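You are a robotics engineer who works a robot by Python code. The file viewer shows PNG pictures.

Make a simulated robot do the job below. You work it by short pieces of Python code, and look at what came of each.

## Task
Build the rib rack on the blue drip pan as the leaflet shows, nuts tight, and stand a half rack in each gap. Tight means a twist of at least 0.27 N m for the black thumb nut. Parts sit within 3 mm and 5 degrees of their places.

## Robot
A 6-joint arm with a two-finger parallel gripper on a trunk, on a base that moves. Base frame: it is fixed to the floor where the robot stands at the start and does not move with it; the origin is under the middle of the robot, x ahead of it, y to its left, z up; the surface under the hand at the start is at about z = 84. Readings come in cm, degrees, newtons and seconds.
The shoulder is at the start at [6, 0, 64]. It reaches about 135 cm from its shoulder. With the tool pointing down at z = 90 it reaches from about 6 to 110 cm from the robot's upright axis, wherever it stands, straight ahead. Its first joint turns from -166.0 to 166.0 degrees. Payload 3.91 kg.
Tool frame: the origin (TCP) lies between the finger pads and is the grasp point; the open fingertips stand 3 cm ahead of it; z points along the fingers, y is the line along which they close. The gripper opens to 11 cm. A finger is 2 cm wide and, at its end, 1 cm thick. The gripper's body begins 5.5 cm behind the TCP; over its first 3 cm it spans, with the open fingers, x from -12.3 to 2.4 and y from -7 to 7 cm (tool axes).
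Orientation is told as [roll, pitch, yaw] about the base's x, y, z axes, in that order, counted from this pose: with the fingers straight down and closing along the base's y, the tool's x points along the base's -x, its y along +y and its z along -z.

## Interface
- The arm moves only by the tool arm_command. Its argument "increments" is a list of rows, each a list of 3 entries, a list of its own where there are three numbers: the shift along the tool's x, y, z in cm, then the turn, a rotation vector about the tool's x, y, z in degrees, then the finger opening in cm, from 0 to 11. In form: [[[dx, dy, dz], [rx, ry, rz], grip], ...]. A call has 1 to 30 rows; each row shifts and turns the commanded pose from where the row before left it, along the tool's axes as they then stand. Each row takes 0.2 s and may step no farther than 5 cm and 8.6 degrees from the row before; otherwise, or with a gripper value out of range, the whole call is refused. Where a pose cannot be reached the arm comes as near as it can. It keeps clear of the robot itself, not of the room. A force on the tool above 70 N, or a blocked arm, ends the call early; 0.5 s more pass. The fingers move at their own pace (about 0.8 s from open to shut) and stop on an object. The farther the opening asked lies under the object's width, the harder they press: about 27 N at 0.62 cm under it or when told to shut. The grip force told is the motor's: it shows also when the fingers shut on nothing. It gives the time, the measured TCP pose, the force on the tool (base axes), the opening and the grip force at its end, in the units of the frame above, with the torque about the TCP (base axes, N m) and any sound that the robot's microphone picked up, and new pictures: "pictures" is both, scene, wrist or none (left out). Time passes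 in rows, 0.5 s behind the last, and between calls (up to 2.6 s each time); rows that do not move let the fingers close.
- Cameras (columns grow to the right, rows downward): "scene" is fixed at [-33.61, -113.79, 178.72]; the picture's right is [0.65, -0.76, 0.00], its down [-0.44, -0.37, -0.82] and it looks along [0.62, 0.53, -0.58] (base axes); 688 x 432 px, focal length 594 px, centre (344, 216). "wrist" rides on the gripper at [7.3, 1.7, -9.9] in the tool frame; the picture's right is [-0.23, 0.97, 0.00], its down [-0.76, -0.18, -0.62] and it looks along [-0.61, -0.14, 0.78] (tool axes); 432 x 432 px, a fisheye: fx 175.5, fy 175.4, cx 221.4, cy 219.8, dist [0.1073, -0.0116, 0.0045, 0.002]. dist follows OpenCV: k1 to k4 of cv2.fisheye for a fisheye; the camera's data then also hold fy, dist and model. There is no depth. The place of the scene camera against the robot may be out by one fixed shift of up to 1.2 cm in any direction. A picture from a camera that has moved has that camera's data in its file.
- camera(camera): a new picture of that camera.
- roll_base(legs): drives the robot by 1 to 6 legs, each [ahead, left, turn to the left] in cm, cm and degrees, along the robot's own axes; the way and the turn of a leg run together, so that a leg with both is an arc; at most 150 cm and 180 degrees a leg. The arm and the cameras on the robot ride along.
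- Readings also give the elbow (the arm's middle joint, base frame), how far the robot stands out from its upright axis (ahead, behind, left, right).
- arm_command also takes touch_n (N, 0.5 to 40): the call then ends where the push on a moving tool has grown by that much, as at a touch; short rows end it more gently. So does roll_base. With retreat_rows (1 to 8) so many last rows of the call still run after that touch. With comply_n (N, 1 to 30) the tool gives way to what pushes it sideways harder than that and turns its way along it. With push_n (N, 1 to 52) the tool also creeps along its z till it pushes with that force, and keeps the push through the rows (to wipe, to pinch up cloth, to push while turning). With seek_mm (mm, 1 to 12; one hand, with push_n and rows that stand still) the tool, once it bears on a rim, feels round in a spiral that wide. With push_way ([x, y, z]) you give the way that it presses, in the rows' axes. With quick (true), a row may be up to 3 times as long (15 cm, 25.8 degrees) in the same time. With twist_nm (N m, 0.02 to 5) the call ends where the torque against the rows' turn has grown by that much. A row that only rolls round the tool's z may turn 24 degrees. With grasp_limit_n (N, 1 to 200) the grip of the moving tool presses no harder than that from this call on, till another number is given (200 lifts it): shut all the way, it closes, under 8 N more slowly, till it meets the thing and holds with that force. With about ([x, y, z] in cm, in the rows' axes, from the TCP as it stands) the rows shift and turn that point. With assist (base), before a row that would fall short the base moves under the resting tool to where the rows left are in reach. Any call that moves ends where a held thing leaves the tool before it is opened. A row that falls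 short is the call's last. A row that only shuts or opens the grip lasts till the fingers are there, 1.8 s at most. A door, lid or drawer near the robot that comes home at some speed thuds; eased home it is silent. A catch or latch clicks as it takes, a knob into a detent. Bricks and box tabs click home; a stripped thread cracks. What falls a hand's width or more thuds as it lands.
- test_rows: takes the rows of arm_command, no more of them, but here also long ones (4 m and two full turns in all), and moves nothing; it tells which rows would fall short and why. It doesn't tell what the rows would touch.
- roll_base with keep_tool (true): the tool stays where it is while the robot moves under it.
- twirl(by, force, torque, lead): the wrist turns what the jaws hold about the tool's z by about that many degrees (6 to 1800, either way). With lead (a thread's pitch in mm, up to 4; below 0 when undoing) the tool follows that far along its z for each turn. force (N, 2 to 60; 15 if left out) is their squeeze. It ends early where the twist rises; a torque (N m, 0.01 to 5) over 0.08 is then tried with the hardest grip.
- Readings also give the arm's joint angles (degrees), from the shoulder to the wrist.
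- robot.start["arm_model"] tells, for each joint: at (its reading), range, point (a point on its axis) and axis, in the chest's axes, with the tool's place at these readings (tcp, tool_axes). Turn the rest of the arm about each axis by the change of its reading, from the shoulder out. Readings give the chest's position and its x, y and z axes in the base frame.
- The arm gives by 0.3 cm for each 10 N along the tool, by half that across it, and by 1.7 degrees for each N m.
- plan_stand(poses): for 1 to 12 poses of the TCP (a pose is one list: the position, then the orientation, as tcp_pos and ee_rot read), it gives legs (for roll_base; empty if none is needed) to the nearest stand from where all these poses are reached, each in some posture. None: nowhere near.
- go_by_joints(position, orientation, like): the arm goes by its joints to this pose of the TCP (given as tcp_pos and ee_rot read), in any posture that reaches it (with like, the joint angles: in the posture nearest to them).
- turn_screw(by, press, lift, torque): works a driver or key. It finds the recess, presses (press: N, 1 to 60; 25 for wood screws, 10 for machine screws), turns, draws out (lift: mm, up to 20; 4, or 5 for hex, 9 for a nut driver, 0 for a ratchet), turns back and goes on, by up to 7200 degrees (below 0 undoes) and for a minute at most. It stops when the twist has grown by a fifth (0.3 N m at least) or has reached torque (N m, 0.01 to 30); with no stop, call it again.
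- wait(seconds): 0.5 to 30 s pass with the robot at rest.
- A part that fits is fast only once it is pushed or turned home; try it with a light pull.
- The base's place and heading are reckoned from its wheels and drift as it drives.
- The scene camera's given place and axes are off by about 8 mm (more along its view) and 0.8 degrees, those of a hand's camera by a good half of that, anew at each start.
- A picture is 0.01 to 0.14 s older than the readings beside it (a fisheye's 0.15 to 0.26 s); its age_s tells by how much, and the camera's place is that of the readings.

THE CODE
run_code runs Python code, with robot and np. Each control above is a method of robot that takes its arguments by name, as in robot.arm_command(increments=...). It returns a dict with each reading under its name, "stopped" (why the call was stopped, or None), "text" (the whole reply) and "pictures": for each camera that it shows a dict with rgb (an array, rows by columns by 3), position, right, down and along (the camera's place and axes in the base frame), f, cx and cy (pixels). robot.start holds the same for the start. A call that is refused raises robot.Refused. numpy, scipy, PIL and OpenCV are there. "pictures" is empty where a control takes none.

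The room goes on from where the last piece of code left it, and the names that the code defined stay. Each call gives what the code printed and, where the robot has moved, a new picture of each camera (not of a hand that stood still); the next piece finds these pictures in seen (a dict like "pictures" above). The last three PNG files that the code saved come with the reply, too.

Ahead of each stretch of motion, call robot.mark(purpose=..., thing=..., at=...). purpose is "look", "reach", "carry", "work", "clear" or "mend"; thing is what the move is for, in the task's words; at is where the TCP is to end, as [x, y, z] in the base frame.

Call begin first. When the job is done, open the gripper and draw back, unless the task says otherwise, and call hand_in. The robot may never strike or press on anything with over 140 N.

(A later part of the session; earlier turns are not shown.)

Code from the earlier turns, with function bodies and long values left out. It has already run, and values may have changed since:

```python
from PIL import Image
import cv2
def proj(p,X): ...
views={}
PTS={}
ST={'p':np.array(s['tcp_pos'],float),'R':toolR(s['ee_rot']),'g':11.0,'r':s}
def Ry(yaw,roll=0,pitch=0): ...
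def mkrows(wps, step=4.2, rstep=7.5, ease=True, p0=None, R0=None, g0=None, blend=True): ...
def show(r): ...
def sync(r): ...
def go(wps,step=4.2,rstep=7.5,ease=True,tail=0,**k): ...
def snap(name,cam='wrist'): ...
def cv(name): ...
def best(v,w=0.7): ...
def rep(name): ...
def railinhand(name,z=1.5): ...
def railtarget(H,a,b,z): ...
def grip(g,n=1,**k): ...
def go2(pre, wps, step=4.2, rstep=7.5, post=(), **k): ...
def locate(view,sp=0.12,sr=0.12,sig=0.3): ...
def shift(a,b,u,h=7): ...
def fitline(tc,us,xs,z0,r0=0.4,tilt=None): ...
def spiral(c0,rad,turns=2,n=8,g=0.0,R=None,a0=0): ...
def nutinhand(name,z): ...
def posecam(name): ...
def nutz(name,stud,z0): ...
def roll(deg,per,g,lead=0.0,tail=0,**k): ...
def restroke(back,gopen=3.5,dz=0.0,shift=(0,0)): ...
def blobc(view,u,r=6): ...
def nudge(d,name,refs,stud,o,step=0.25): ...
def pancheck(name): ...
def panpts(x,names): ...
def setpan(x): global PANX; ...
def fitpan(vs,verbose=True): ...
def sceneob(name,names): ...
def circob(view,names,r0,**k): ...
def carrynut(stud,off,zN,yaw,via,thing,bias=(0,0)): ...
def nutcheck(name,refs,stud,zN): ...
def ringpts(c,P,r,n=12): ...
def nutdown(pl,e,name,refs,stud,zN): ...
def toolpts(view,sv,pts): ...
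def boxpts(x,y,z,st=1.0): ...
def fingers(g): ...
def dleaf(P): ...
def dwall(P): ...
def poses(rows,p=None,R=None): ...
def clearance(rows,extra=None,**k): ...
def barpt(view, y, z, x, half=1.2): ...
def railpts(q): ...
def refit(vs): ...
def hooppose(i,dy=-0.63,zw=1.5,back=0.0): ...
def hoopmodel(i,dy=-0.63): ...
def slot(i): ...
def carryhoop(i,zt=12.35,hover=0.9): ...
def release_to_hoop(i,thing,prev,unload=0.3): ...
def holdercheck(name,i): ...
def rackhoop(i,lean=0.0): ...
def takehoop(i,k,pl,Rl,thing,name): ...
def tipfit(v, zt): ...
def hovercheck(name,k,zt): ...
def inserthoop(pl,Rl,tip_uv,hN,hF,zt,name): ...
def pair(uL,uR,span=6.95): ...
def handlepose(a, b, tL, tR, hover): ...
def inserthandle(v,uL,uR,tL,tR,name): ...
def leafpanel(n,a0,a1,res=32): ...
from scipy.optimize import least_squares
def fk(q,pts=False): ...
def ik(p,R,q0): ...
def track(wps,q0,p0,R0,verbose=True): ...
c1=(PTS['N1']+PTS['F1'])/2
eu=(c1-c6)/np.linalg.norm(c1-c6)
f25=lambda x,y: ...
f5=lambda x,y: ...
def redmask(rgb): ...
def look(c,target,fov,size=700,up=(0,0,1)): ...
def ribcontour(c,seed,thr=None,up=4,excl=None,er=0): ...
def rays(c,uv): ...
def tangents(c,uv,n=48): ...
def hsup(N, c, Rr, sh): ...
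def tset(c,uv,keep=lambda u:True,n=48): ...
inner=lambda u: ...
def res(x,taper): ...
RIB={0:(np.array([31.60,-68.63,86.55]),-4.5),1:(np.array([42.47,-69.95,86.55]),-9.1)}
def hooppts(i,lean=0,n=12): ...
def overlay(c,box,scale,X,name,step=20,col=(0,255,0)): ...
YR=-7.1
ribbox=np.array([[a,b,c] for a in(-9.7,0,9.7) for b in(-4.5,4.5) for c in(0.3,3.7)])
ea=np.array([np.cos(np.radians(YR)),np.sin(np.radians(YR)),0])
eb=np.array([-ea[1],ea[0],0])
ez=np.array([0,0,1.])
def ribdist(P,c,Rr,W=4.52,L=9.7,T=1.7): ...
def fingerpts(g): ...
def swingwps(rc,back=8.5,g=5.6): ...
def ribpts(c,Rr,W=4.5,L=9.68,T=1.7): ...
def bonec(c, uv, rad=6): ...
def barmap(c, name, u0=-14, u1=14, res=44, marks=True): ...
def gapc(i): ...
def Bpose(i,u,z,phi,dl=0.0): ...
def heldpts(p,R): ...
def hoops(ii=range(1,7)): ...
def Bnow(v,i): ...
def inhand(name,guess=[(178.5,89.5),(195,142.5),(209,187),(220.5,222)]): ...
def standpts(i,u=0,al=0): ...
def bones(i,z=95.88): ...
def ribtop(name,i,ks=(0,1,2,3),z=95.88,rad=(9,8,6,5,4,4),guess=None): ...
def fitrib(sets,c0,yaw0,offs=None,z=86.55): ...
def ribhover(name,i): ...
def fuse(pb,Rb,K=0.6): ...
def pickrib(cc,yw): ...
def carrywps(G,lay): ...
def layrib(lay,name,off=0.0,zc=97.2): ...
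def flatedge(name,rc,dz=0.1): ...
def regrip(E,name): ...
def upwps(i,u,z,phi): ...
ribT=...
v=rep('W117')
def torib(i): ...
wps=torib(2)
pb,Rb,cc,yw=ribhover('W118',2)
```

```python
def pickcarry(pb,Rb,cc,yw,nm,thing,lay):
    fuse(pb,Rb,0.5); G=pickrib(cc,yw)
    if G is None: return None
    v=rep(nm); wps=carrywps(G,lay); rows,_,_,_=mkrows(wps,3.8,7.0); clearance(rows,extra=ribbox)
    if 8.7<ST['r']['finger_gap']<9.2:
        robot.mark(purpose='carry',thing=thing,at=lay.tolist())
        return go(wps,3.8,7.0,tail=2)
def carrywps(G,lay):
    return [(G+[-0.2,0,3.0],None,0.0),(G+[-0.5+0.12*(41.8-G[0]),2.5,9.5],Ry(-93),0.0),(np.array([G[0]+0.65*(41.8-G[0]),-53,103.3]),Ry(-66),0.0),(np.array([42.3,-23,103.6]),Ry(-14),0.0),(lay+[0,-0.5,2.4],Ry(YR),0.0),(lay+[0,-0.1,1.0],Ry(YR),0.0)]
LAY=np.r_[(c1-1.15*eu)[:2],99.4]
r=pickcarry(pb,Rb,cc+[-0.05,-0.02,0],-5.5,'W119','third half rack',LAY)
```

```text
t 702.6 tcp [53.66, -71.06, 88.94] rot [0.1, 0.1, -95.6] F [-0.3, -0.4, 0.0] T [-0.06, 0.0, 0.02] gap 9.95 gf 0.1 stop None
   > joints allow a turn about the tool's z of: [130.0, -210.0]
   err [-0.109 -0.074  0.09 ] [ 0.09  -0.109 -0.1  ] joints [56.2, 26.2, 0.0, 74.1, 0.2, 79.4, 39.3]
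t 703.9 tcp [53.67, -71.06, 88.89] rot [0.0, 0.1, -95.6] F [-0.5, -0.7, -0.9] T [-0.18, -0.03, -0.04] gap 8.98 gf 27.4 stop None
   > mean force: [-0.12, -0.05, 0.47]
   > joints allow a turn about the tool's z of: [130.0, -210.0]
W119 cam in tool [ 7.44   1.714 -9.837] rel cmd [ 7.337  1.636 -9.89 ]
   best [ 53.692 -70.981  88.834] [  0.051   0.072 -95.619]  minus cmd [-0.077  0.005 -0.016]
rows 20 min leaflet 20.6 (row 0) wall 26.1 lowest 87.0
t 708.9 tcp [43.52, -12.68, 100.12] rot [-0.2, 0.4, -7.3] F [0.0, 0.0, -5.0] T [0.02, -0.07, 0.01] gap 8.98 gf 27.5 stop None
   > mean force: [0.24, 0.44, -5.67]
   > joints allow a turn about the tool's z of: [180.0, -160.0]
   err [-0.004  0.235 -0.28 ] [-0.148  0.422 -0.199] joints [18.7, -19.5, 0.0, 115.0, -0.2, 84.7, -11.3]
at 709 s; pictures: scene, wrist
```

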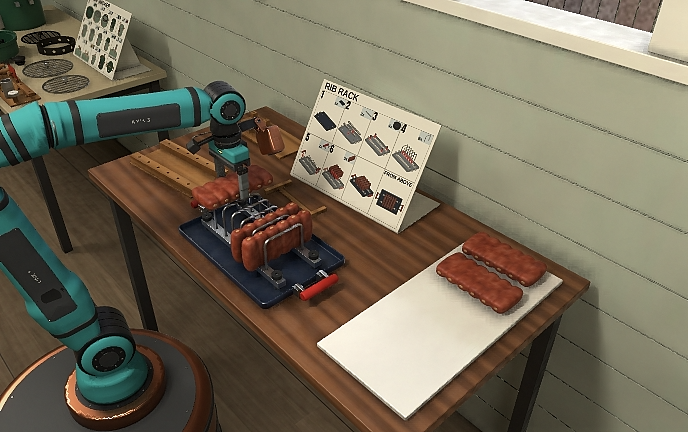

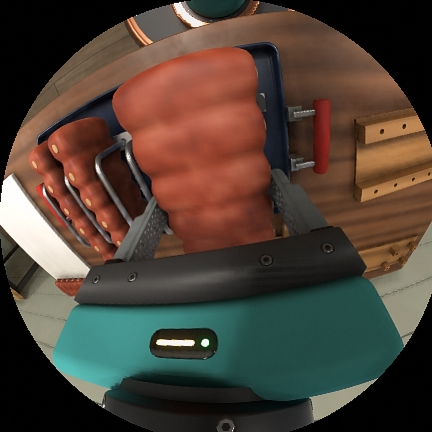

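```python
v=rep('W120'); s=snap('S120','scene'); pb,Rb=best(v); print('from hoop 1',(pb-c1)@eu,(pb-c1)@ea)
Image.fromarray(np.hstack([cv2.resize(views[n]['rgb'][:300,60:360],(700,700),interpolation=cv2.INTER_CUBIC) for n in ['W100','W120']])).save('/tmp/a.png')
Image.fromarray(np.vstack([barmap(cv('W117'),None,-13,13,44),barmap(cv('S120'),None,-13,13,44)])).save('/tmp/b.png')
```

```text
W120 cam in tool [ 7.363  1.652 -9.895] rel cmd [ 7.321  1.945 -9.66 ]
   best [ 43.482 -12.716 100.102] [-0.228  0.417 -7.347]  minus cmd [-0.042  0.199 -0.298]
from hoop 1 -1.0577949995173637 -0.07221358734763318
at 709 s; pictures: a.png, b.png
```

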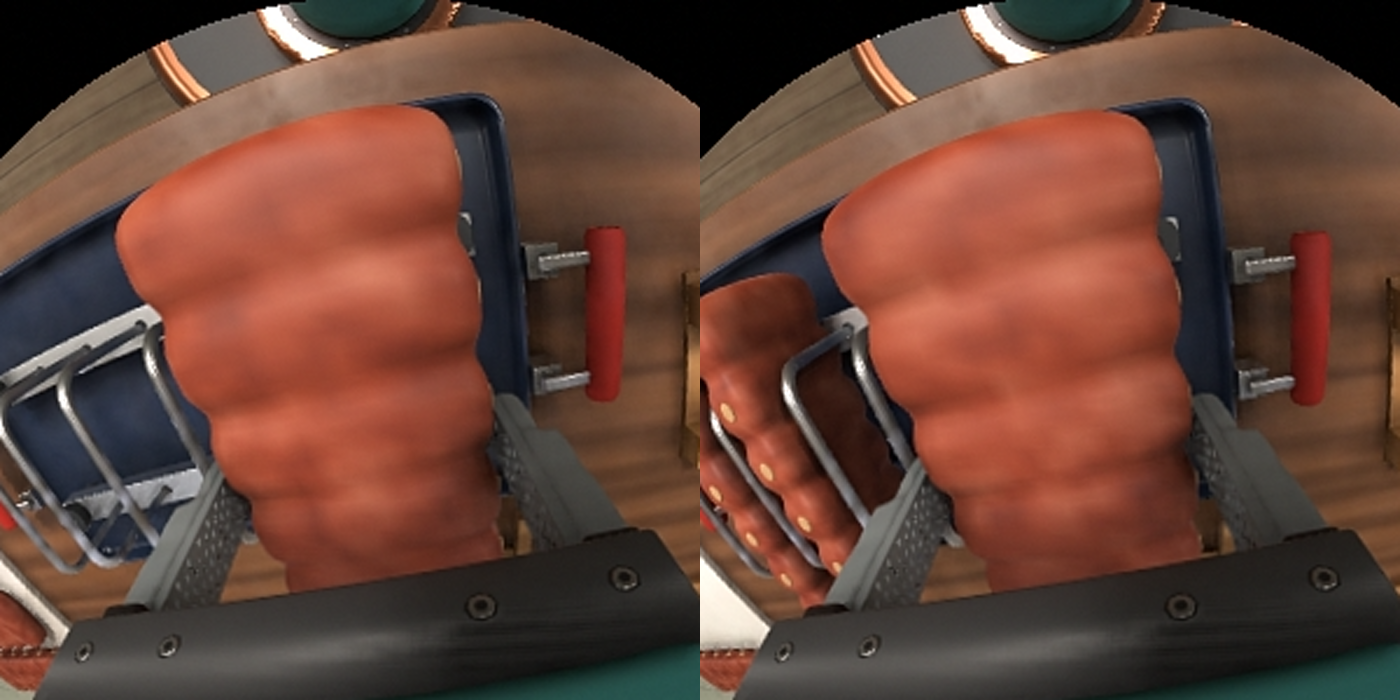

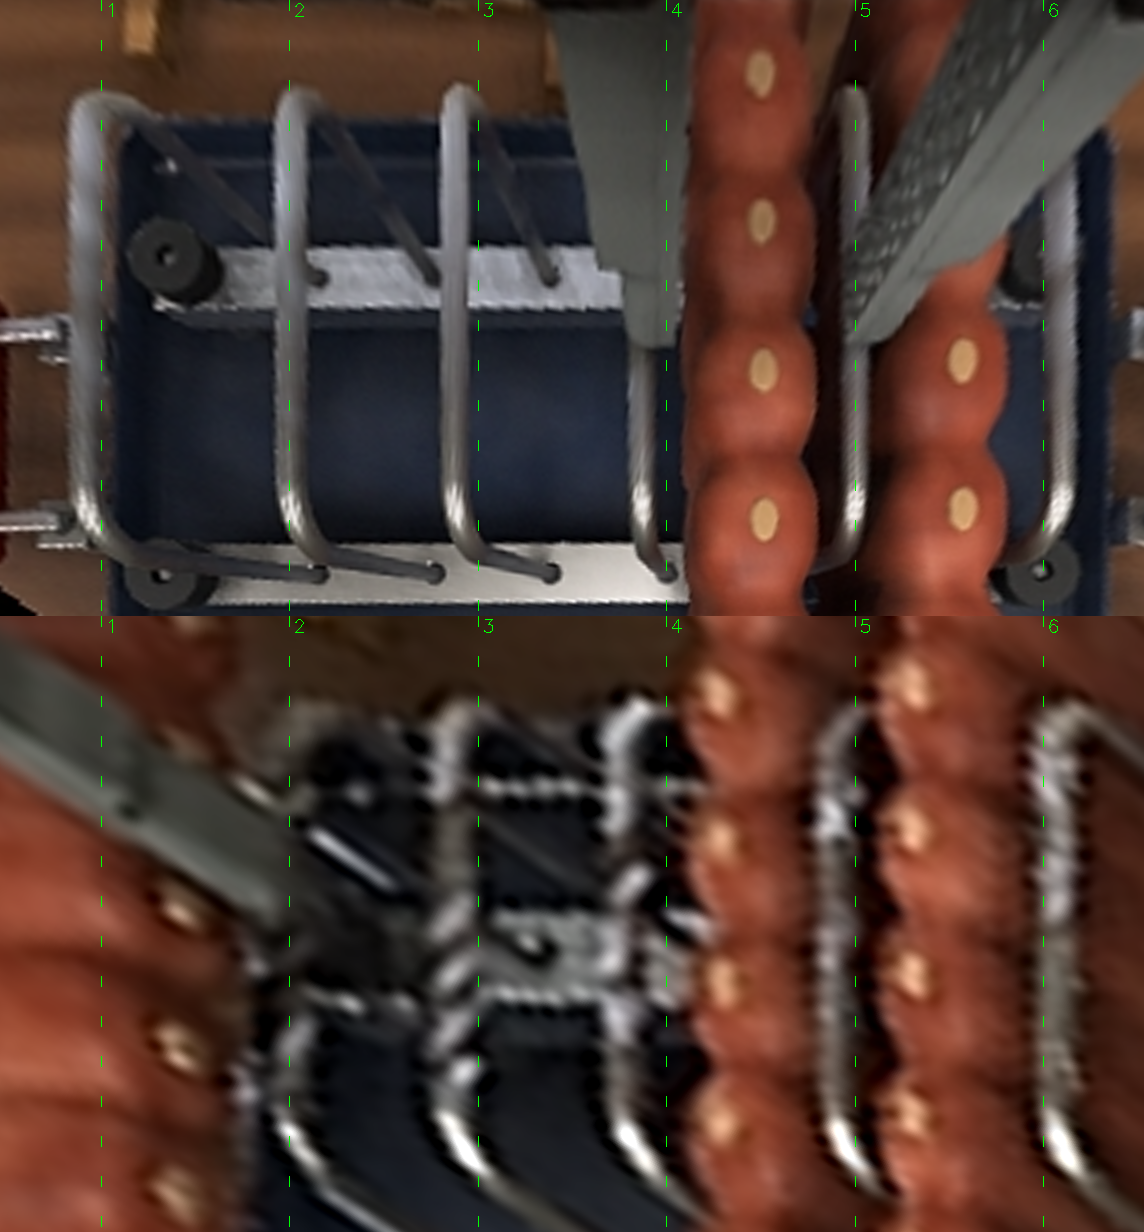

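```python
ims=[]
for n in ['S111','S117','S120']:
    overlay(cv(n),(220,195,320,275),7,np.vstack([hooppts(i,0,6) for i in (3,4,5,6)]+[bones(4),bones(5)]),'/tmp/t.png'); ims.append(np.array(Image.open('/tmp/t.png')))
overlay(cv('W120'),(20,110,160,222),5,np.vstack([hooppts(i,0,6) for i in (3,4,5,6)]+[bones(4),bones(5)]),'/tmp/t.png'); ims.append(np.array(Image.open('/tmp/t.png')))
Image.fromarray(np.vstack([np.hstack(ims[:2]),np.hstack(ims[2:])])).save('/tmp/a.png')
barmap(cv('W120'),'/tmp/b.png',-14,5,56);
```

```text
at 709 s; pictures: t.png, a.png, b.png
```

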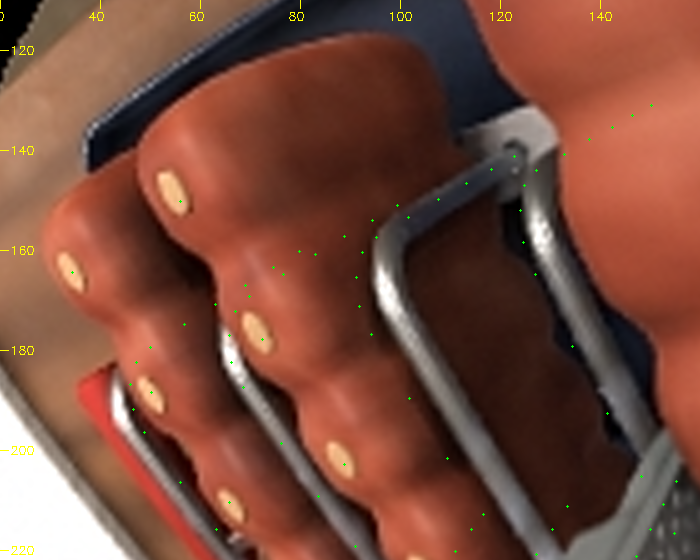

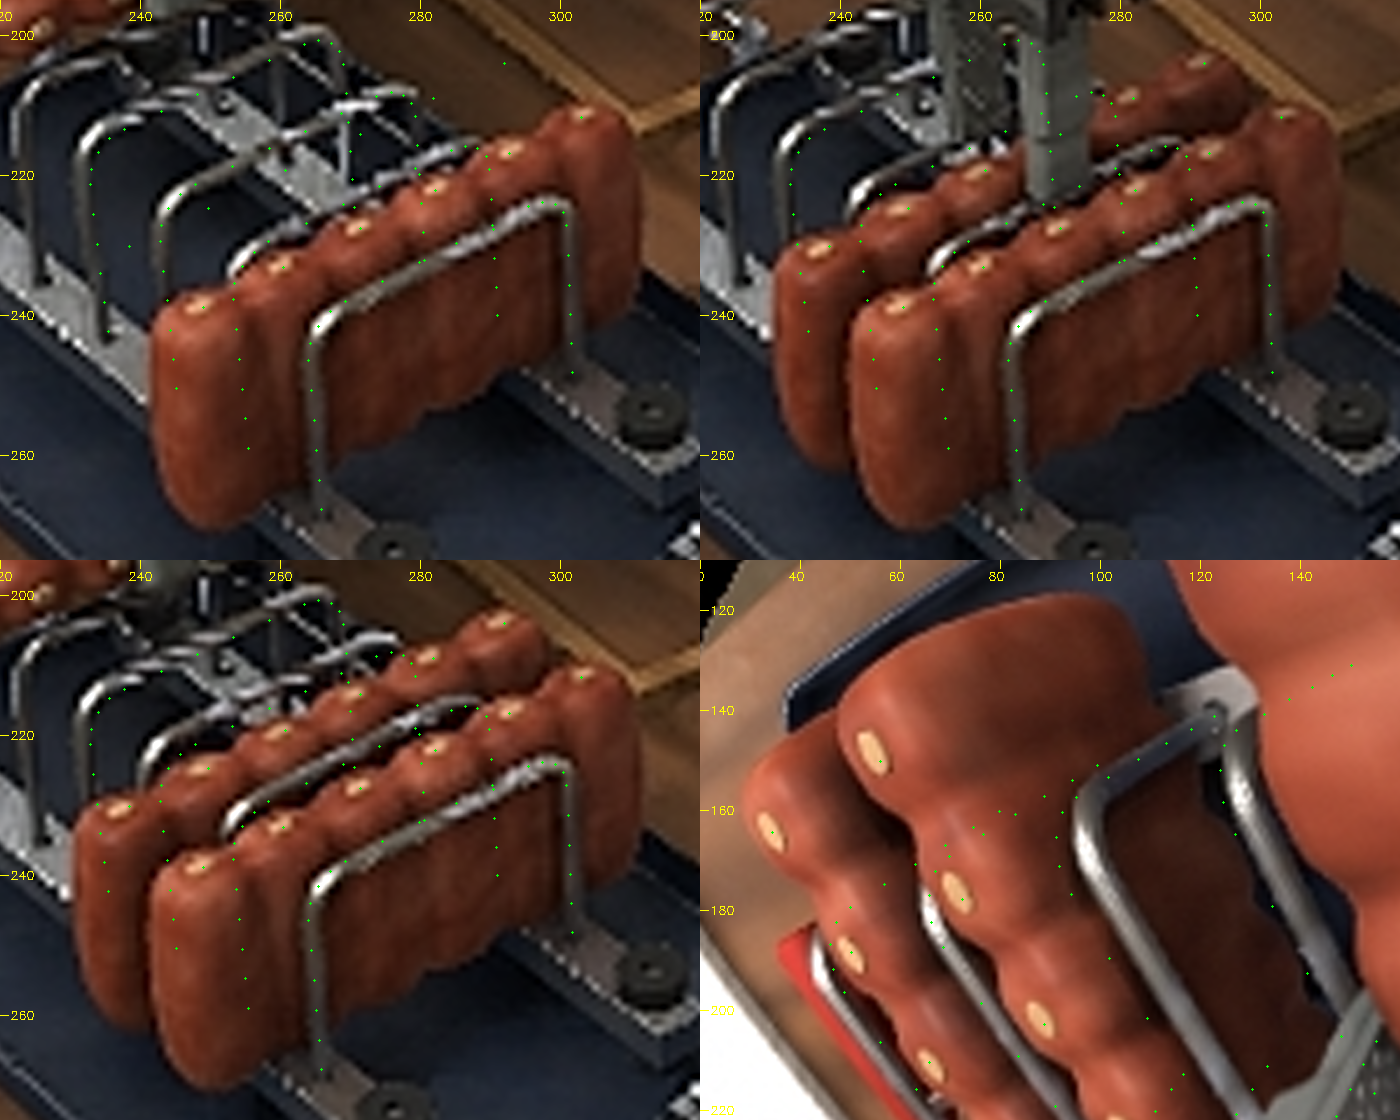

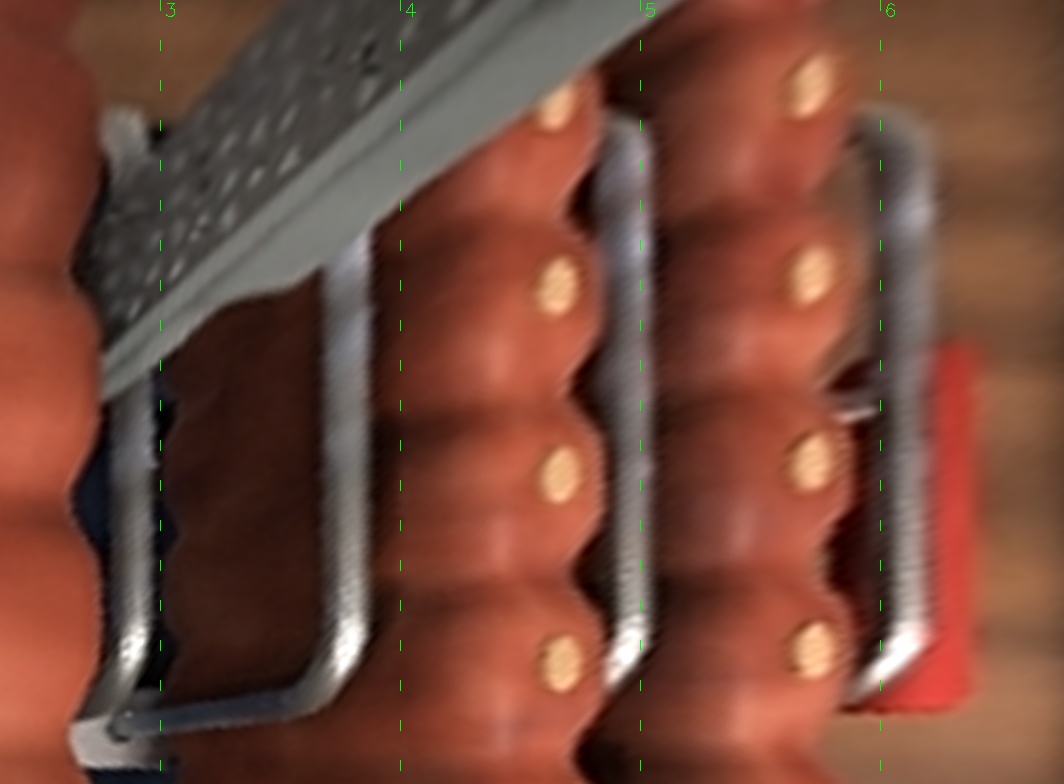

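```python
fuse(pb,Rb,0.5); rc,ok=layrib(LAY,'W121',-0.15)
if ok:
    robot.mark(purpose='reach',thing='third half rack',at=(rc+eb*5.9).tolist())
    r=go2([10.4,10.4],swingwps(rc),2.2,7.0,post=[5.6,5.6])
```

```text
t 710.8 tcp [43.47, -12.94, 99.4] rot [0.3, 0.0, -7.3] F [-0.4, 0.0, -5.4] T [0.0, 0.03, -0.05] gap 8.98 gf 27.2 stop stopped in row 7: the force on the tool changed by as much as was asked; the commanded pose now lies on the row's line, as far along as the tool got
   > joints allow a turn about the tool's z of: [180.0, -160.0]
   > stopped in row 7: the force on the tool changed by as much as was asked; the commanded pose now lies on the row's line, as far along as the tool got
W121 cam in tool [ 7.36   1.71  -9.811] rel cmd [ 7.36   1.71  -9.811]
   best [ 43.442 -12.938  99.326] [ 0.272 -0.013 -7.361]  minus cmd [-0.028  0.002 -0.074]
laid: from hoop 1 -1.28 along 0.08 tcp z 99.36
t 715.2 tcp [44.77, -4.36, 97.2] rot [-90.5, -0.2, -6.9] F [0.9, -0.5, -1.6] T [-0.01, -0.06, 0.03] gap 5.62 gf 0.1 stop None
   > mean force: [-0.1, -0.42, 0.43]
   > joints allow a turn about the tool's z of: [100.0, -170.0]
at 715 s; pictures: scene, wrist
```

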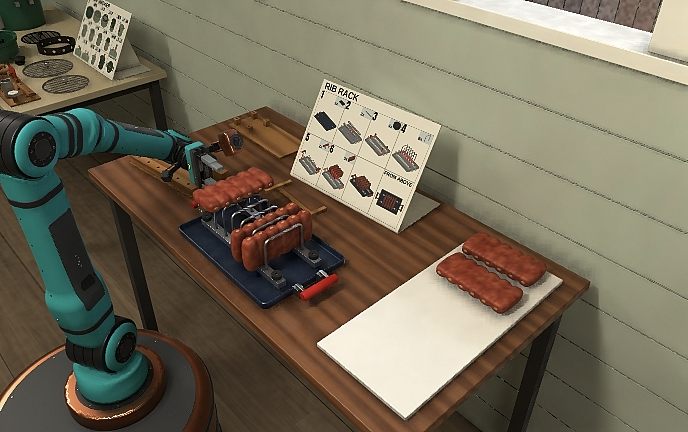

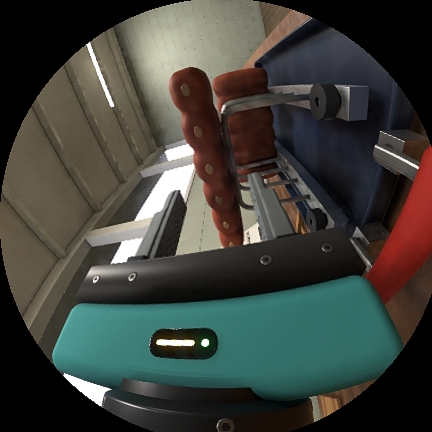

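```python
pb,Rb,E=flatedge('W122',rc); s=snap('S122','scene'); barmap(cv('S122'),'/tmp/b.png',-13,13,44);
```

```text
W122 cam in tool [ 7.402  1.598 -9.857] rel cmd [ 7.337  1.71  -9.993]
   best [44.71  -4.396 97.264] [-90.444  -0.191  -6.886]  minus cmd [0.054 0.126 0.064]
edge centre in tool [ 0.1  -0.14  4.13] slopes [-0.16 -0.7 ] rms 0.07
edge from expected: along -0.05 out 4.50 z 97.44
at 715 s; pictures: a.png, b.png
```

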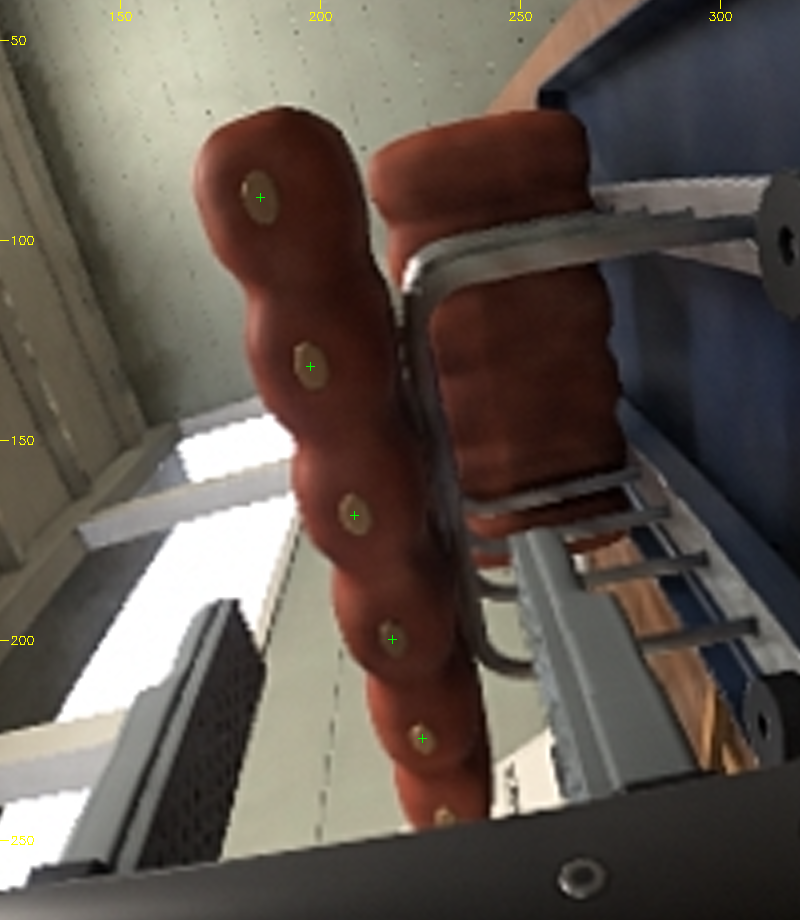

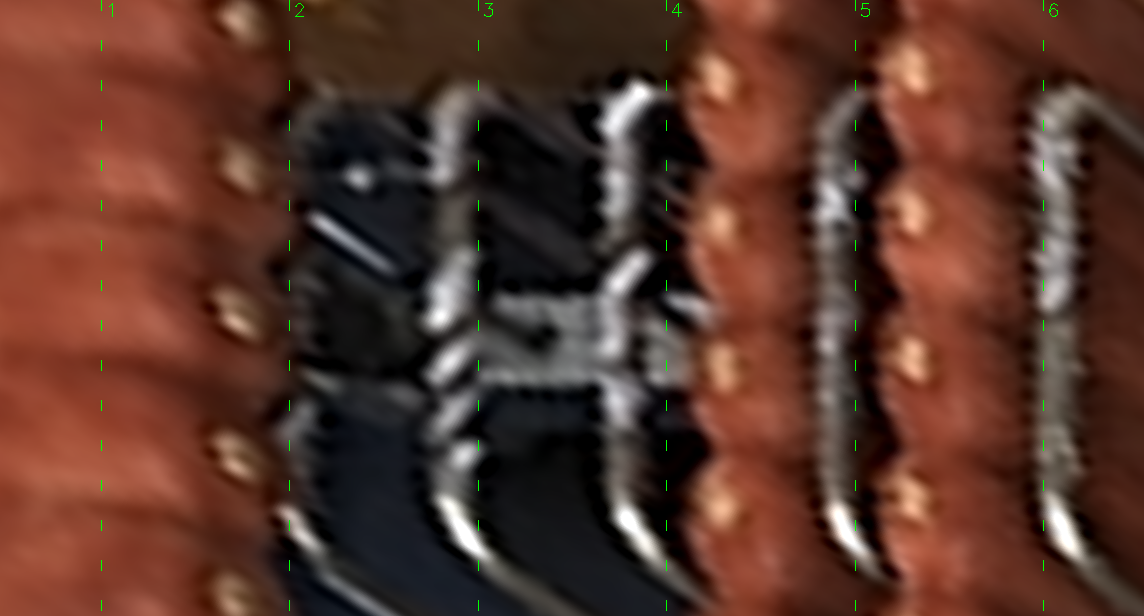

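```python
fuse(pb,Rb,0.5)
if regrip(E,'W123'):
    wps=upwps(3,1.15,97.1,15); rows,_,_,_=mkrows(wps,2.0,6.0)
    print([float(round((p_+ribT@R_.T)[:,2].min(),1)) for p_,R_,g_ in poses(rows)])
    robot.mark(purpose='carry',thing='third half rack',at=Bpose(3,0,88.3,0)[0].tolist())
    r=go(wps,2.0,6.0,tail=2)
```

```text
t 716.9 tcp [44.14, -7.04, 97.49] rot [-90.2, 0.3, -7.0] F [0.7, 0.6, -0.1] T [0.02, 0.03, 0.0] gap 5.0 gf 0.0 stop None
   > joints allow a turn about the tool's z of: [110.0, -180.0]
   err [-0.15   0.008  0.102] [-0.162  0.322  0.101] joints [-18.0, -10.2, 0.0, 132.8, -76.0, 111.0, 35.0]
t 717.7 tcp [44.15, -7.08, 97.48] rot [-89.9, 0.2, -7.0] F [1.8, 0.4, -0.4] T [-0.08, 0.0, 0.05] gap 3.19 gf 26.8 stop None
   > mean force: [0.09, 0.28, -0.05]
   > joints allow a turn about the tool's z of: [110.0, -180.0]
W123 cam in tool [ 7.143  1.692 -9.89 ] rel cmd [ 7.301  1.558 -9.831]
   best [44.267 -7.116 97.498] [-89.961   0.14   -7.018]  minus cmd [-0.023 -0.069  0.11 ]
[96.8, 97.7, 97.6, 97.6, 97.6, 97.5, 97.4, 97.5, 97.6, 97.5, 97.4, 97.4, 97.5, 97.5, 97.5, 97.6, 97.8, 97.3, 96.9, 96.7]
t 723.1 tcp [42.15, -23.84, 107.31] rot [14.8, 0.0, -7.0] F [0.5, 0.0, -4.8] T [-0.06, 0.03, 0.0] gap 3.19 gf 27.0 stop None
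   > mean force: [-0.14, 0.03, -4.94]
   > joints allow a turn about the tool's z of: [200.0, -140.0]
   err [ 0.148 -0.025  0.145] [-0.198  0.025  0.1  ] joints [39.5, -13.3, 0.0, 103.4, 12.6, 97.8, -31.7]
at 723 s; pictures: scene, wrist
```

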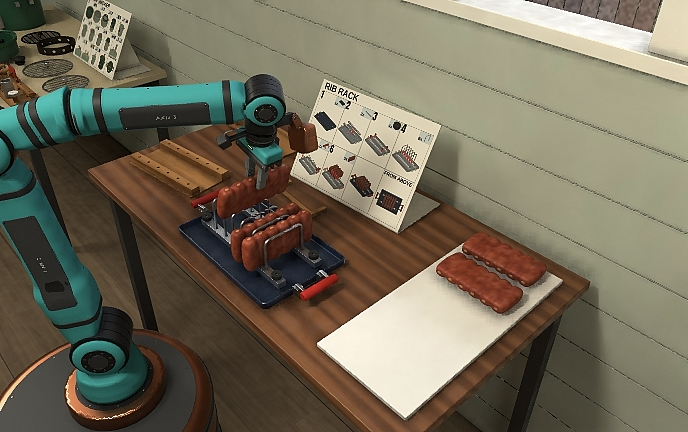

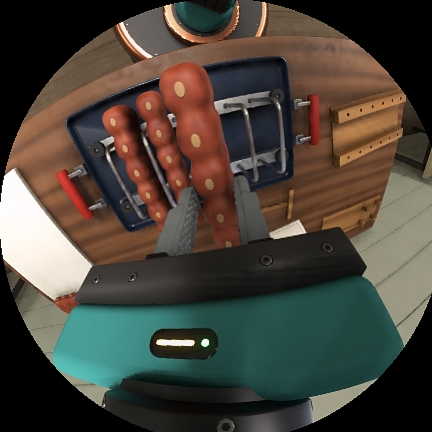

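```python
GU=[(180.5,89),(196,140.5),(209.3,184),(220.5,219)]
v=rep('W124'); s=snap('S124','scene'); pb,Rb=best(v); Bnow(v,3); x=inhand('W124',GU)
barmap(cv('W124'),'/tmp/a.png',-13,13,44);
```

```text
W124 cam in tool [ 7.344  1.818 -9.78 ] rel cmd [ 7.193  1.871 -9.919]
   best [ 42.135 -23.723 107.228] [14.87   0.099 -6.991]  minus cmd [0.133 0.092 0.063]
B u 1.23 along 0.10 z 97.16 [14.87   0.099 -6.991]
top edge centre in tool [-0.    0.01  1.46] pitch -0.65 yaw -0.23 rms 0.03
   with no pitch [-0.    0.01  1.45] rms 0.10
at 723 s; pictures: a.png
```

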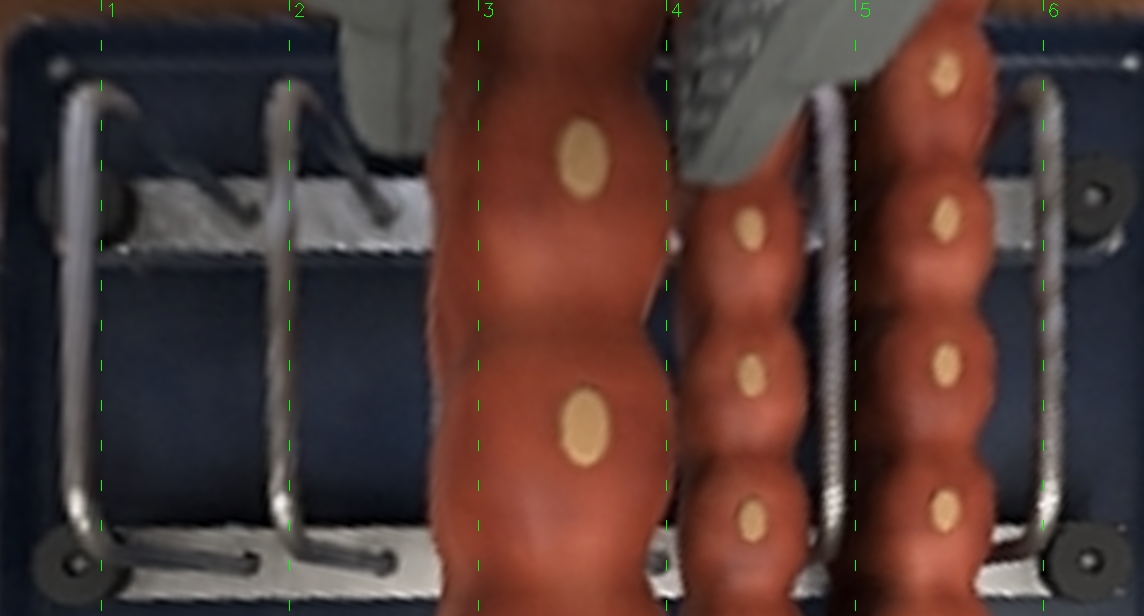

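```python
fuse(pb-0.1*eb,Rb,0.6); dl=x[0]-8.97*x[3]*0.8; print(dl)
wps=[(*Bpose(3,1.1,95.4,15,dl),0.0),(*Bpose(3,0.42,95.3,15,dl),0.0),(*Bpose(3,0.3,94.4,9,dl),0.0),(*Bpose(3,0.08,93.0,0,dl),0.0),(*Bpose(3,0,89.3,0,dl),0.0)]
r=go(wps,0.45,2.5,ease=False,touch_n=5,tail=2)
```

```text
0.07799064766916544
t 727.9 tcp [42.2, -22.21, 99.46] rot [0.2, 0.1, -7.0] F [-0.2, -0.3, -4.9] T [0.0, 0.0, 0.03] gap 3.19 gf 27.3 stop None
   > mean force: [-0.15, 0.23, -5.71]
   > joints allow a turn about the tool's z of: [190.0, -140.0]
   err [-0.07   0.079 -0.26 ] [0.211 0.075 0.1  ] joints [31.8, -16.7, 0.0, 113.5, 0.2, 83.2, -24.8]
at 728 s; pictures: scene, wrist
```

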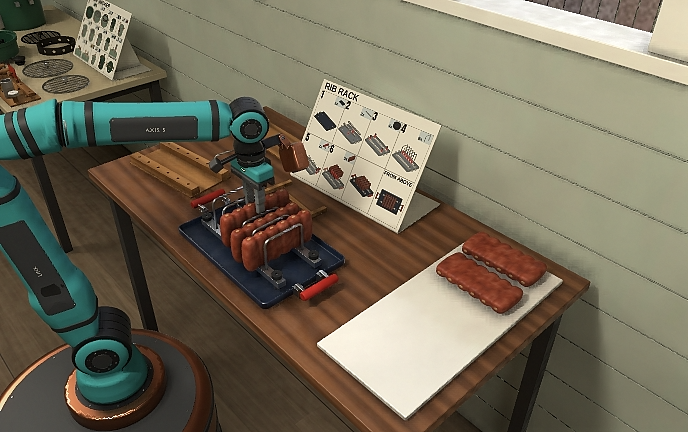

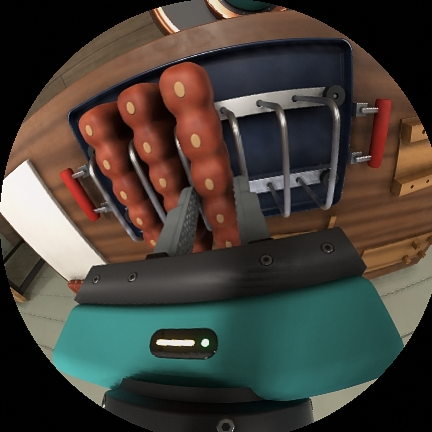

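```python
v=rep('W125'); pb,Rb=best(v); Bnow(v,3); x=inhand('W125',GU)
ribtop('W125',4,(0,1,2),rad=(7,6,5,4)); ribtop('W125',5,(0,1,2,3),rad=(6,5,4,4))
print([k for k in PTS])
overlay(cv('W125'),(30,20,400,290),3.4,np.vstack([bones(5),bones(4),hooppts(3),hooppts(4)]+[PTS[k] for k in PTS]),'/tmp/a.png',step=50)
```

```text
W125 cam in tool [  7.451   1.661 -10.011] rel cmd [ 7.516  1.683 -9.77 ]
   best [ 42.113 -22.226  99.529] [ 0.23   0.035 -7.029]  minus cmd [-0.157  0.063 -0.191]
B u 0.09 along -0.09 z 89.11 [ 0.23   0.035 -7.029]
top edge centre in tool [0.   0.01 1.44] pitch -0.56 yaw -0.21 rms 0.01
   with no pitch [0.01 0.01 1.44] rms 0.09
gap 4 top edge: along -0.24 u 0.16 z 96.10 yaw 0.39 rms 0.03
gap 5 top edge: along -0.03 u 0.18 z 96.08 yaw -0.07 rms 0.20
['A0', 'A1', 'A2', 'A3', 'A4', 'A5', 'A6', 'A7', 'B0', 'B1', 'B2', 'B3', 'B4', 'B5', 'B6', 'B7', 'bLf', 'bLn', 'bRf', 'bRn', 'hf0', 'hf1', 'hf2', 'hf3', 'hf4', 'hf5', 'hn0', 'hn1', 'hn2', 'hn3', 'hn4', 'hn5', 'kLf', 'kLn', 'kRf', 'kRn', 'tLf', 'tLn', 'tRf', 'tRn', 'n0', 'n1', 'n2', 'n3', 'tr0', 'tr1', 'F1', 'F2', 'F3', 'F4', 'F5', 'F6', 'N1', 'N2', 'N3', 'N4', 'N5', 'N6', 'n1b']
at 728 s; pictures: a.png
```

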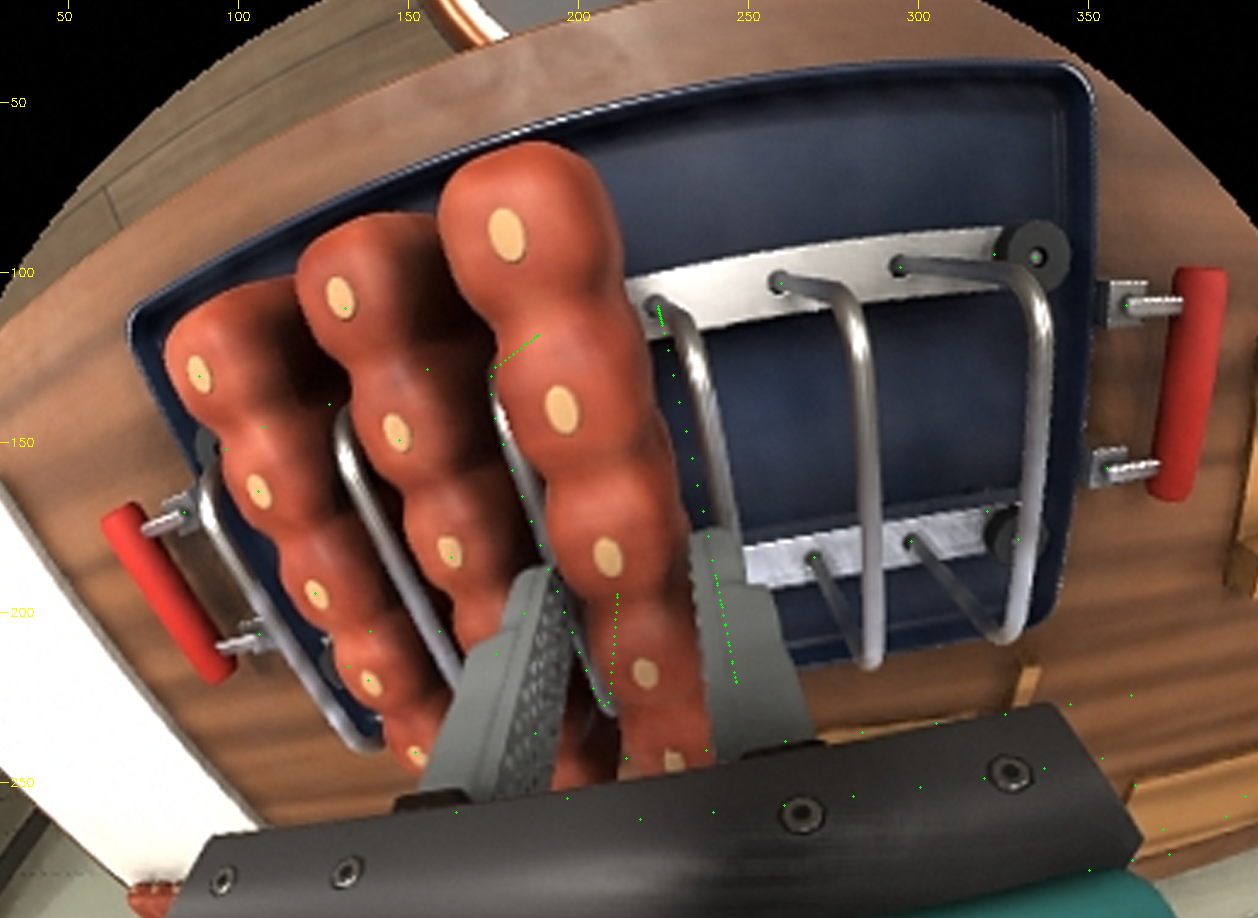

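```python
fuse(pb,Rb,0.8)
r=go([(*Bpose(3,0,88.25,0,dl-0.05),0.0)],0.25,2.5,ease=False,touch_n=3,tail=1)
r=grip(0.0,4,grasp_limit_n=2.0)
```

```text
t 729.2 tcp [42.09, -22.35, 98.72] rot [0.2, 0.1, -7.0] F [0.2, -0.3, -5.0] T [-0.01, 0.03, 0.05] gap 3.19 gf 27.1 stop None
   > joints allow a turn about the tool's z of: [190.0, -140.0]
   err [-0.131 -0.067  0.05 ] [0.211 0.075 0.1  ] joints [31.8, -16.6, 0.0, 114.2, 0.2, 82.4, -24.8]
t 730.3 tcp [42.02, -22.3, 98.99] rot [-0.2, -0.3, -6.9] F [-0.1, -0.3, 1.0] T [0.04, -0.02, -0.01] gap 2.84 gf 1.2 stop stopped in row 4: the held thing left the tool; the commanded pose is now the measured one
   > mean force: [0.08, -0.04, -3.23]
   > joints allow a turn about the tool's z of: [190.0, -140.0]
   > stopped in row 4: the held thing left the tool; the commanded pose is now the measured one
at 730 s; pictures: scene, wrist
```

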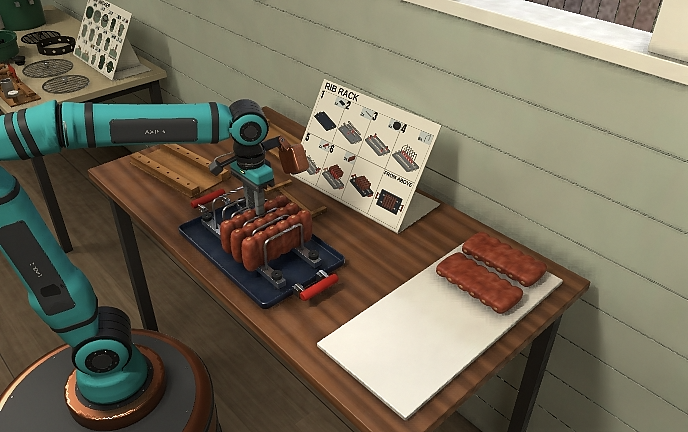

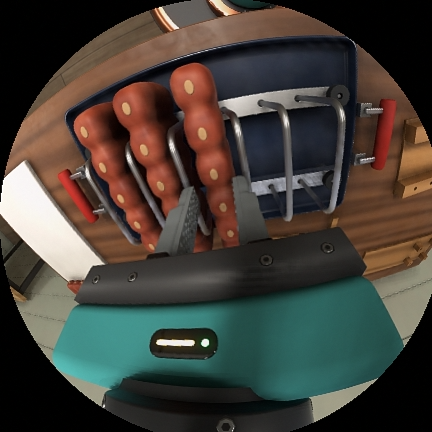

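```python
v=rep('W126'); pb,Rb=best(v)
ribtop('W126',3); ribtop('W126',4,(0,1,2),rad=(7,6,5,4)); ribtop('W126',5,(0,1,2),rad=(6,5,4,4))
overlay(cv('W126'),(30,20,400,290),3.4,np.vstack([bones(5),bones(4),bones(3)]),'/tmp/a.png',step=50)
```

```text
W126 cam in tool [  7.242   1.812 -10.094] rel cmd [  7.498   1.78  -10.37 ]
   best [ 42.064 -22.225  99.098] [-0.129 -0.156 -6.984]  minus cmd [-0.156  0.058  0.428]
gap 3 top edge: along -0.20 u 0.15 z 96.27 yaw -0.10 rms 0.03
gap 4 top edge: along -0.24 u 0.23 z 96.29 yaw 0.49 rms 0.01
gap 5 top edge: along -0.02 u 0.19 z 96.19 yaw -0.01 rms 0.05
at 731 s; pictures: a.png
```

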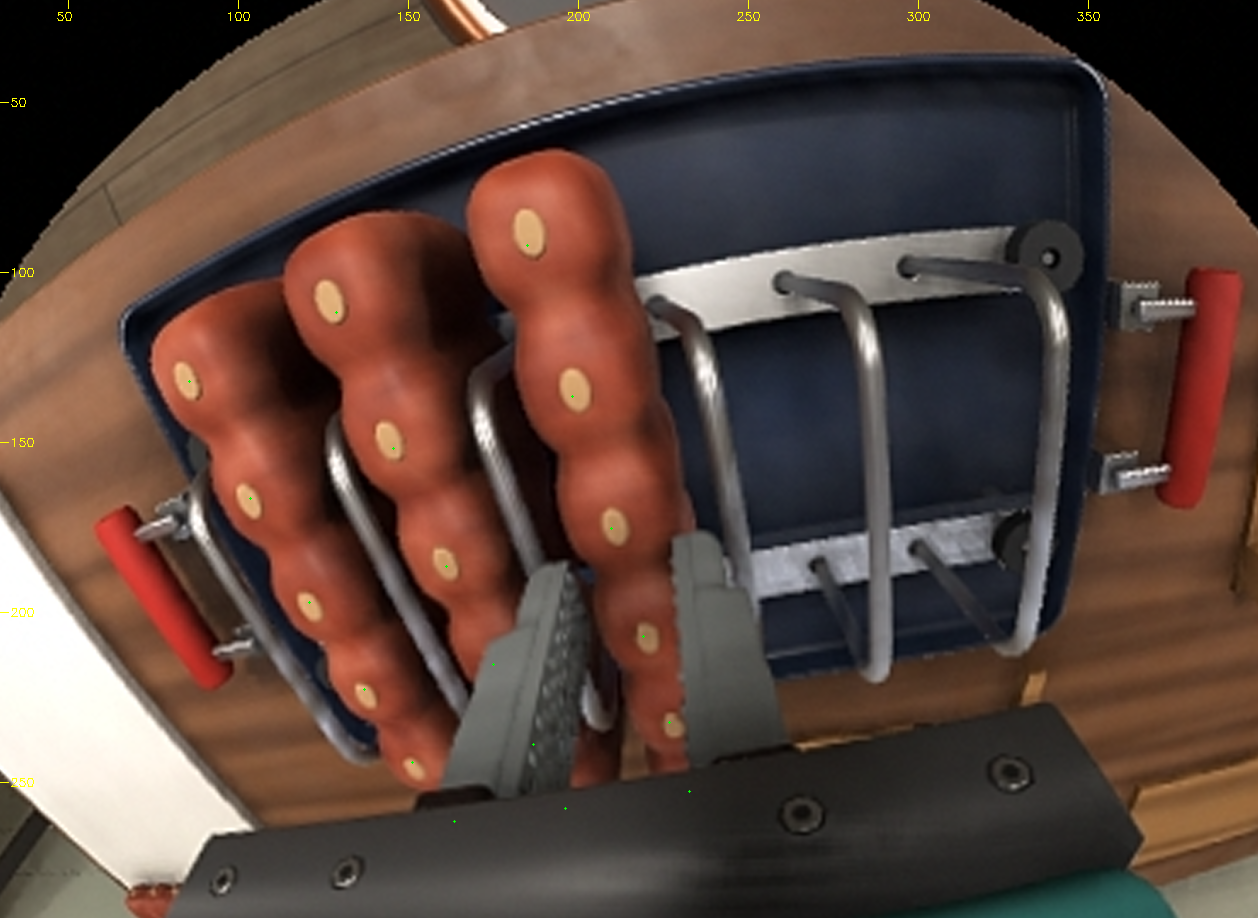

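```python
s=snap('S126','scene')
def collect(spec):
    O_=[]
    for name,i,ks in spec:
        c=cv(name); sc=views[name]['kind']=='scene'
        for k in ks:
            P=bones(i,95.98)[k]+ea*ALG.get(i,0)+eb*0.12; u0=proj(c,P); dist=np.linalg.norm(P-c['position'])
            rad=3 if sc else int(np.clip(round(95/dist),4,8))
            if sc:
                f=c['rgb'].astype(float); ys,xs=np.mgrid[int(u0[1])-2:int(u0[1])+4,int(u0[0])-3:int(u0[0])+5]; w=f[ys,xs,1]; w=np.clip(w-0.5*(w.max()+np.median(w)),0,None)*(np.hypot((xs-u0[0])/1.4,ys-u0[1])<2.2)
                if w.sum()==0: continue
                u=np.array([(xs*w).sum(),(ys*w).sum()])/w.sum()
            else: u=bonec(c,u0,rad)
            if np.linalg.norm(u-u0)<3.5: O_.append((name,i,k,u))
    return O_
def jointfit(O_):
    gs=sorted({o[1] for o in O_}); ns=sorted({o[0] for o in O_}); cams={n:cv(n) for n in ns}
    def f(x):
        out=[]
        for n,i,k,u in O_:
            g=x[2+3*gs.index(i):][:3]; o=x[2+3*len(gs)+3*ns.index(n):][:3]; l=(k-2.5)*x[0]
            P=gapc(i)+ez*x[1]+ea*(g[0]+l)+eb*(g[1]+l*np.radians(g[2]))+o
            out.append((proj(cams[n],P)-u)/0.3)
        return np.r_[np.concatenate(out),x[2+3*len(gs):]/0.08]
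    s=least_squares(f,np.r_[3.2,95.95,np.zeros(3*len(gs)+3*len(ns))],loss='soft_l1'); x=s.x
    sd=np.sqrt(np.diag(np.linalg.inv(s.jac.T@s.jac)))
    print('pitch %.3f top z %.2f +-%.2f rms px %.2f n %d'%(x[0],x[1],sd[1],0.3*np.sqrt(np.mean(s.fun[:2*len(O_)]**2)),len(O_)))
    for j,i in enumerate(gs): print('gap',i,'along %.2f u %.2f yaw %.2f'%tuple(x[2+3*j:][:3]),'+-',np.round(sd[2+3*j:][:3],2))
ALG={5:0.03,4:-0.15,3:-0.12}
spec=[('W108',5,range(5)),('W116',5,range(3)),('W117',5,range(3)),('W117',4,range(5)),('W120',4,range(3)),('W120',5,range(5)),('W124',4,range(4)),('W124',5,range(5)),('W125',4,range(3)),('W125',5,range(5)),('W126',3,range(4)),('W126',4,range(3)),('W126',5,range(5)),('W111',5,range(5)),
      ('S111',5,range(6)),('S120',5,range(6)),('S120',4,range(6)),('S122',5,range(6)),('S122',4,range(6)),('S126',3,(0,1,2,4,5)),('S126',4,range(6)),('S126',5,range(6))]
jointfit(collect(spec))
```

```text
pitch 3.218 top z 95.92 +-0.04 rms px 0.23 n 103
gap 3 along -0.08 u 0.11 yaw -0.10 +- [0.03 0.04 0.18]
gap 4 along -0.13 u 0.12 yaw 0.48 +- [0.03 0.03 0.1 ]
gap 5 along 0.09 u 0.08 yaw -0.04 +- [0.03 0.03 0.09]
at 731 s; pictures: none, as the robot has not moved
```

```python
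sync(ST['r']); ST['g']=3.4
RIB[3]=(RIB[3][0]+[0.35,0.2,0],RIB[3][1]+1.0); RIB[4]=(RIB[4][0]+[0.35,0.2,0],RIB[4][1]+1.0)
wps=torib(3)
robot.mark(purpose='reach',thing='fourth half rack',at=np.r_[RIB[3][0][:2],88.85].tolist())
rows,_,_,_=mkrows(wps,4.0,8.0); print([r_[2] for r_ in rows[:4]],rows[0])
Q=track(wps,np.array(ST['r']['joint angles']),ST['p'],ST['R'])
# forearm against the leaflet at the end poses
for i in (3,4):
    q,_=ik(np.r_[RIB[i][0][:2],88.85],Ry(RIB[i][1]-90),Q[-1]); J=fk(q,True)[2]; L=np.array([J[3]+(J[5]-J[3])*t for t in np.linspace(0,1,30)]); print(i,np.round(q),'forearm axis to leaflet %.1f wall %.1f'%(dleaf(L),dwall(L)))
```

```text
rows 17 min leaflet 18.3 (row 8) wall 15.0 lowest 89.4
[3.4, 9.95, 9.95, 9.95] [[-0.009948520534550705, -0.00663227294434495, -1.8999985244425948], [-0.17227778109394876, 0.2593967821296742, 0.17227778109395048], 3.4]
end [51. 36.  0. 56. -0. 89. 47.] min [ 31. -17.   0.  55.  -0.  84. -24.] max [ 51.  36.   0. 113.  -0.  90.  47.]
3 [51. 35.  0. 60. -0. 85. 47.] forearm axis to leaflet 29.9 wall 22.0
4 [46. 48.  0. 38. -0. 94. 48.] forearm axis to leaflet 22.1 wall 10.3
at 731 s; pictures: none, as the robot has not moved
```

```python
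def goto_rib(i,**k):
    wps=torib(i); rows,p,R,g=mkrows(wps,4.0,8.0)
    for j in range(3): rows[j][2]=ST['g']
    r=robot.arm_command(increments=rows+[[[0,0,0],[0,0,0],g]],**k); show(r); ST['g']=g; ST['r']=r
    if r['stopped']: sync(r)
    else: ST['p'],ST['R']=p,R
    return r
r=goto_rib(3,grasp_limit_n=200)
```

```text
rows 17 min leaflet 18.3 (row 8) wall 15.0 lowest 89.4
t 736.0 tcp [64.78, -72.47, 92.37] rot [0.0, -0.2, -97.4] F [-0.5, 1.0, 0.4] T [0.0, -0.01, -0.02] gap 9.9 gf 0.0 stop None
   > joints allow a turn about the tool's z of: [120.0, -210.0]
at 736 s; pictures: scene, wrist
```

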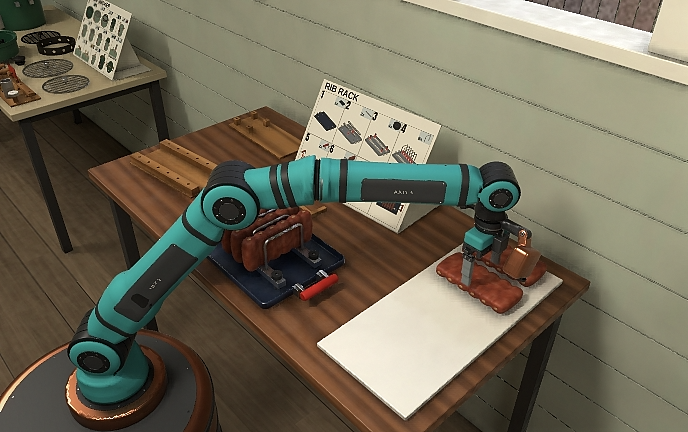

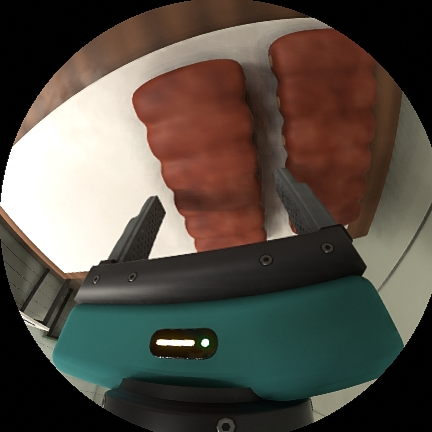

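```python
pb,Rb,cc,yw=ribhover('W127',3)
```

```text
W127 cam in tool [ 7.482  1.656 -9.796] rel cmd [ 7.364  1.787 -9.74 ]
   best [ 64.763 -72.348  92.278] [ -0.01   -0.148 -97.402]  minus cmd [ 0.101 -0.048 -0.122]
rib 3 seen at [ 64.501 -72.233  86.55 ] -7.12 rms 0.20 earlier [ 64.663 -72.3    86.55 ] -7.45
at 736 s; pictures: b.png
```

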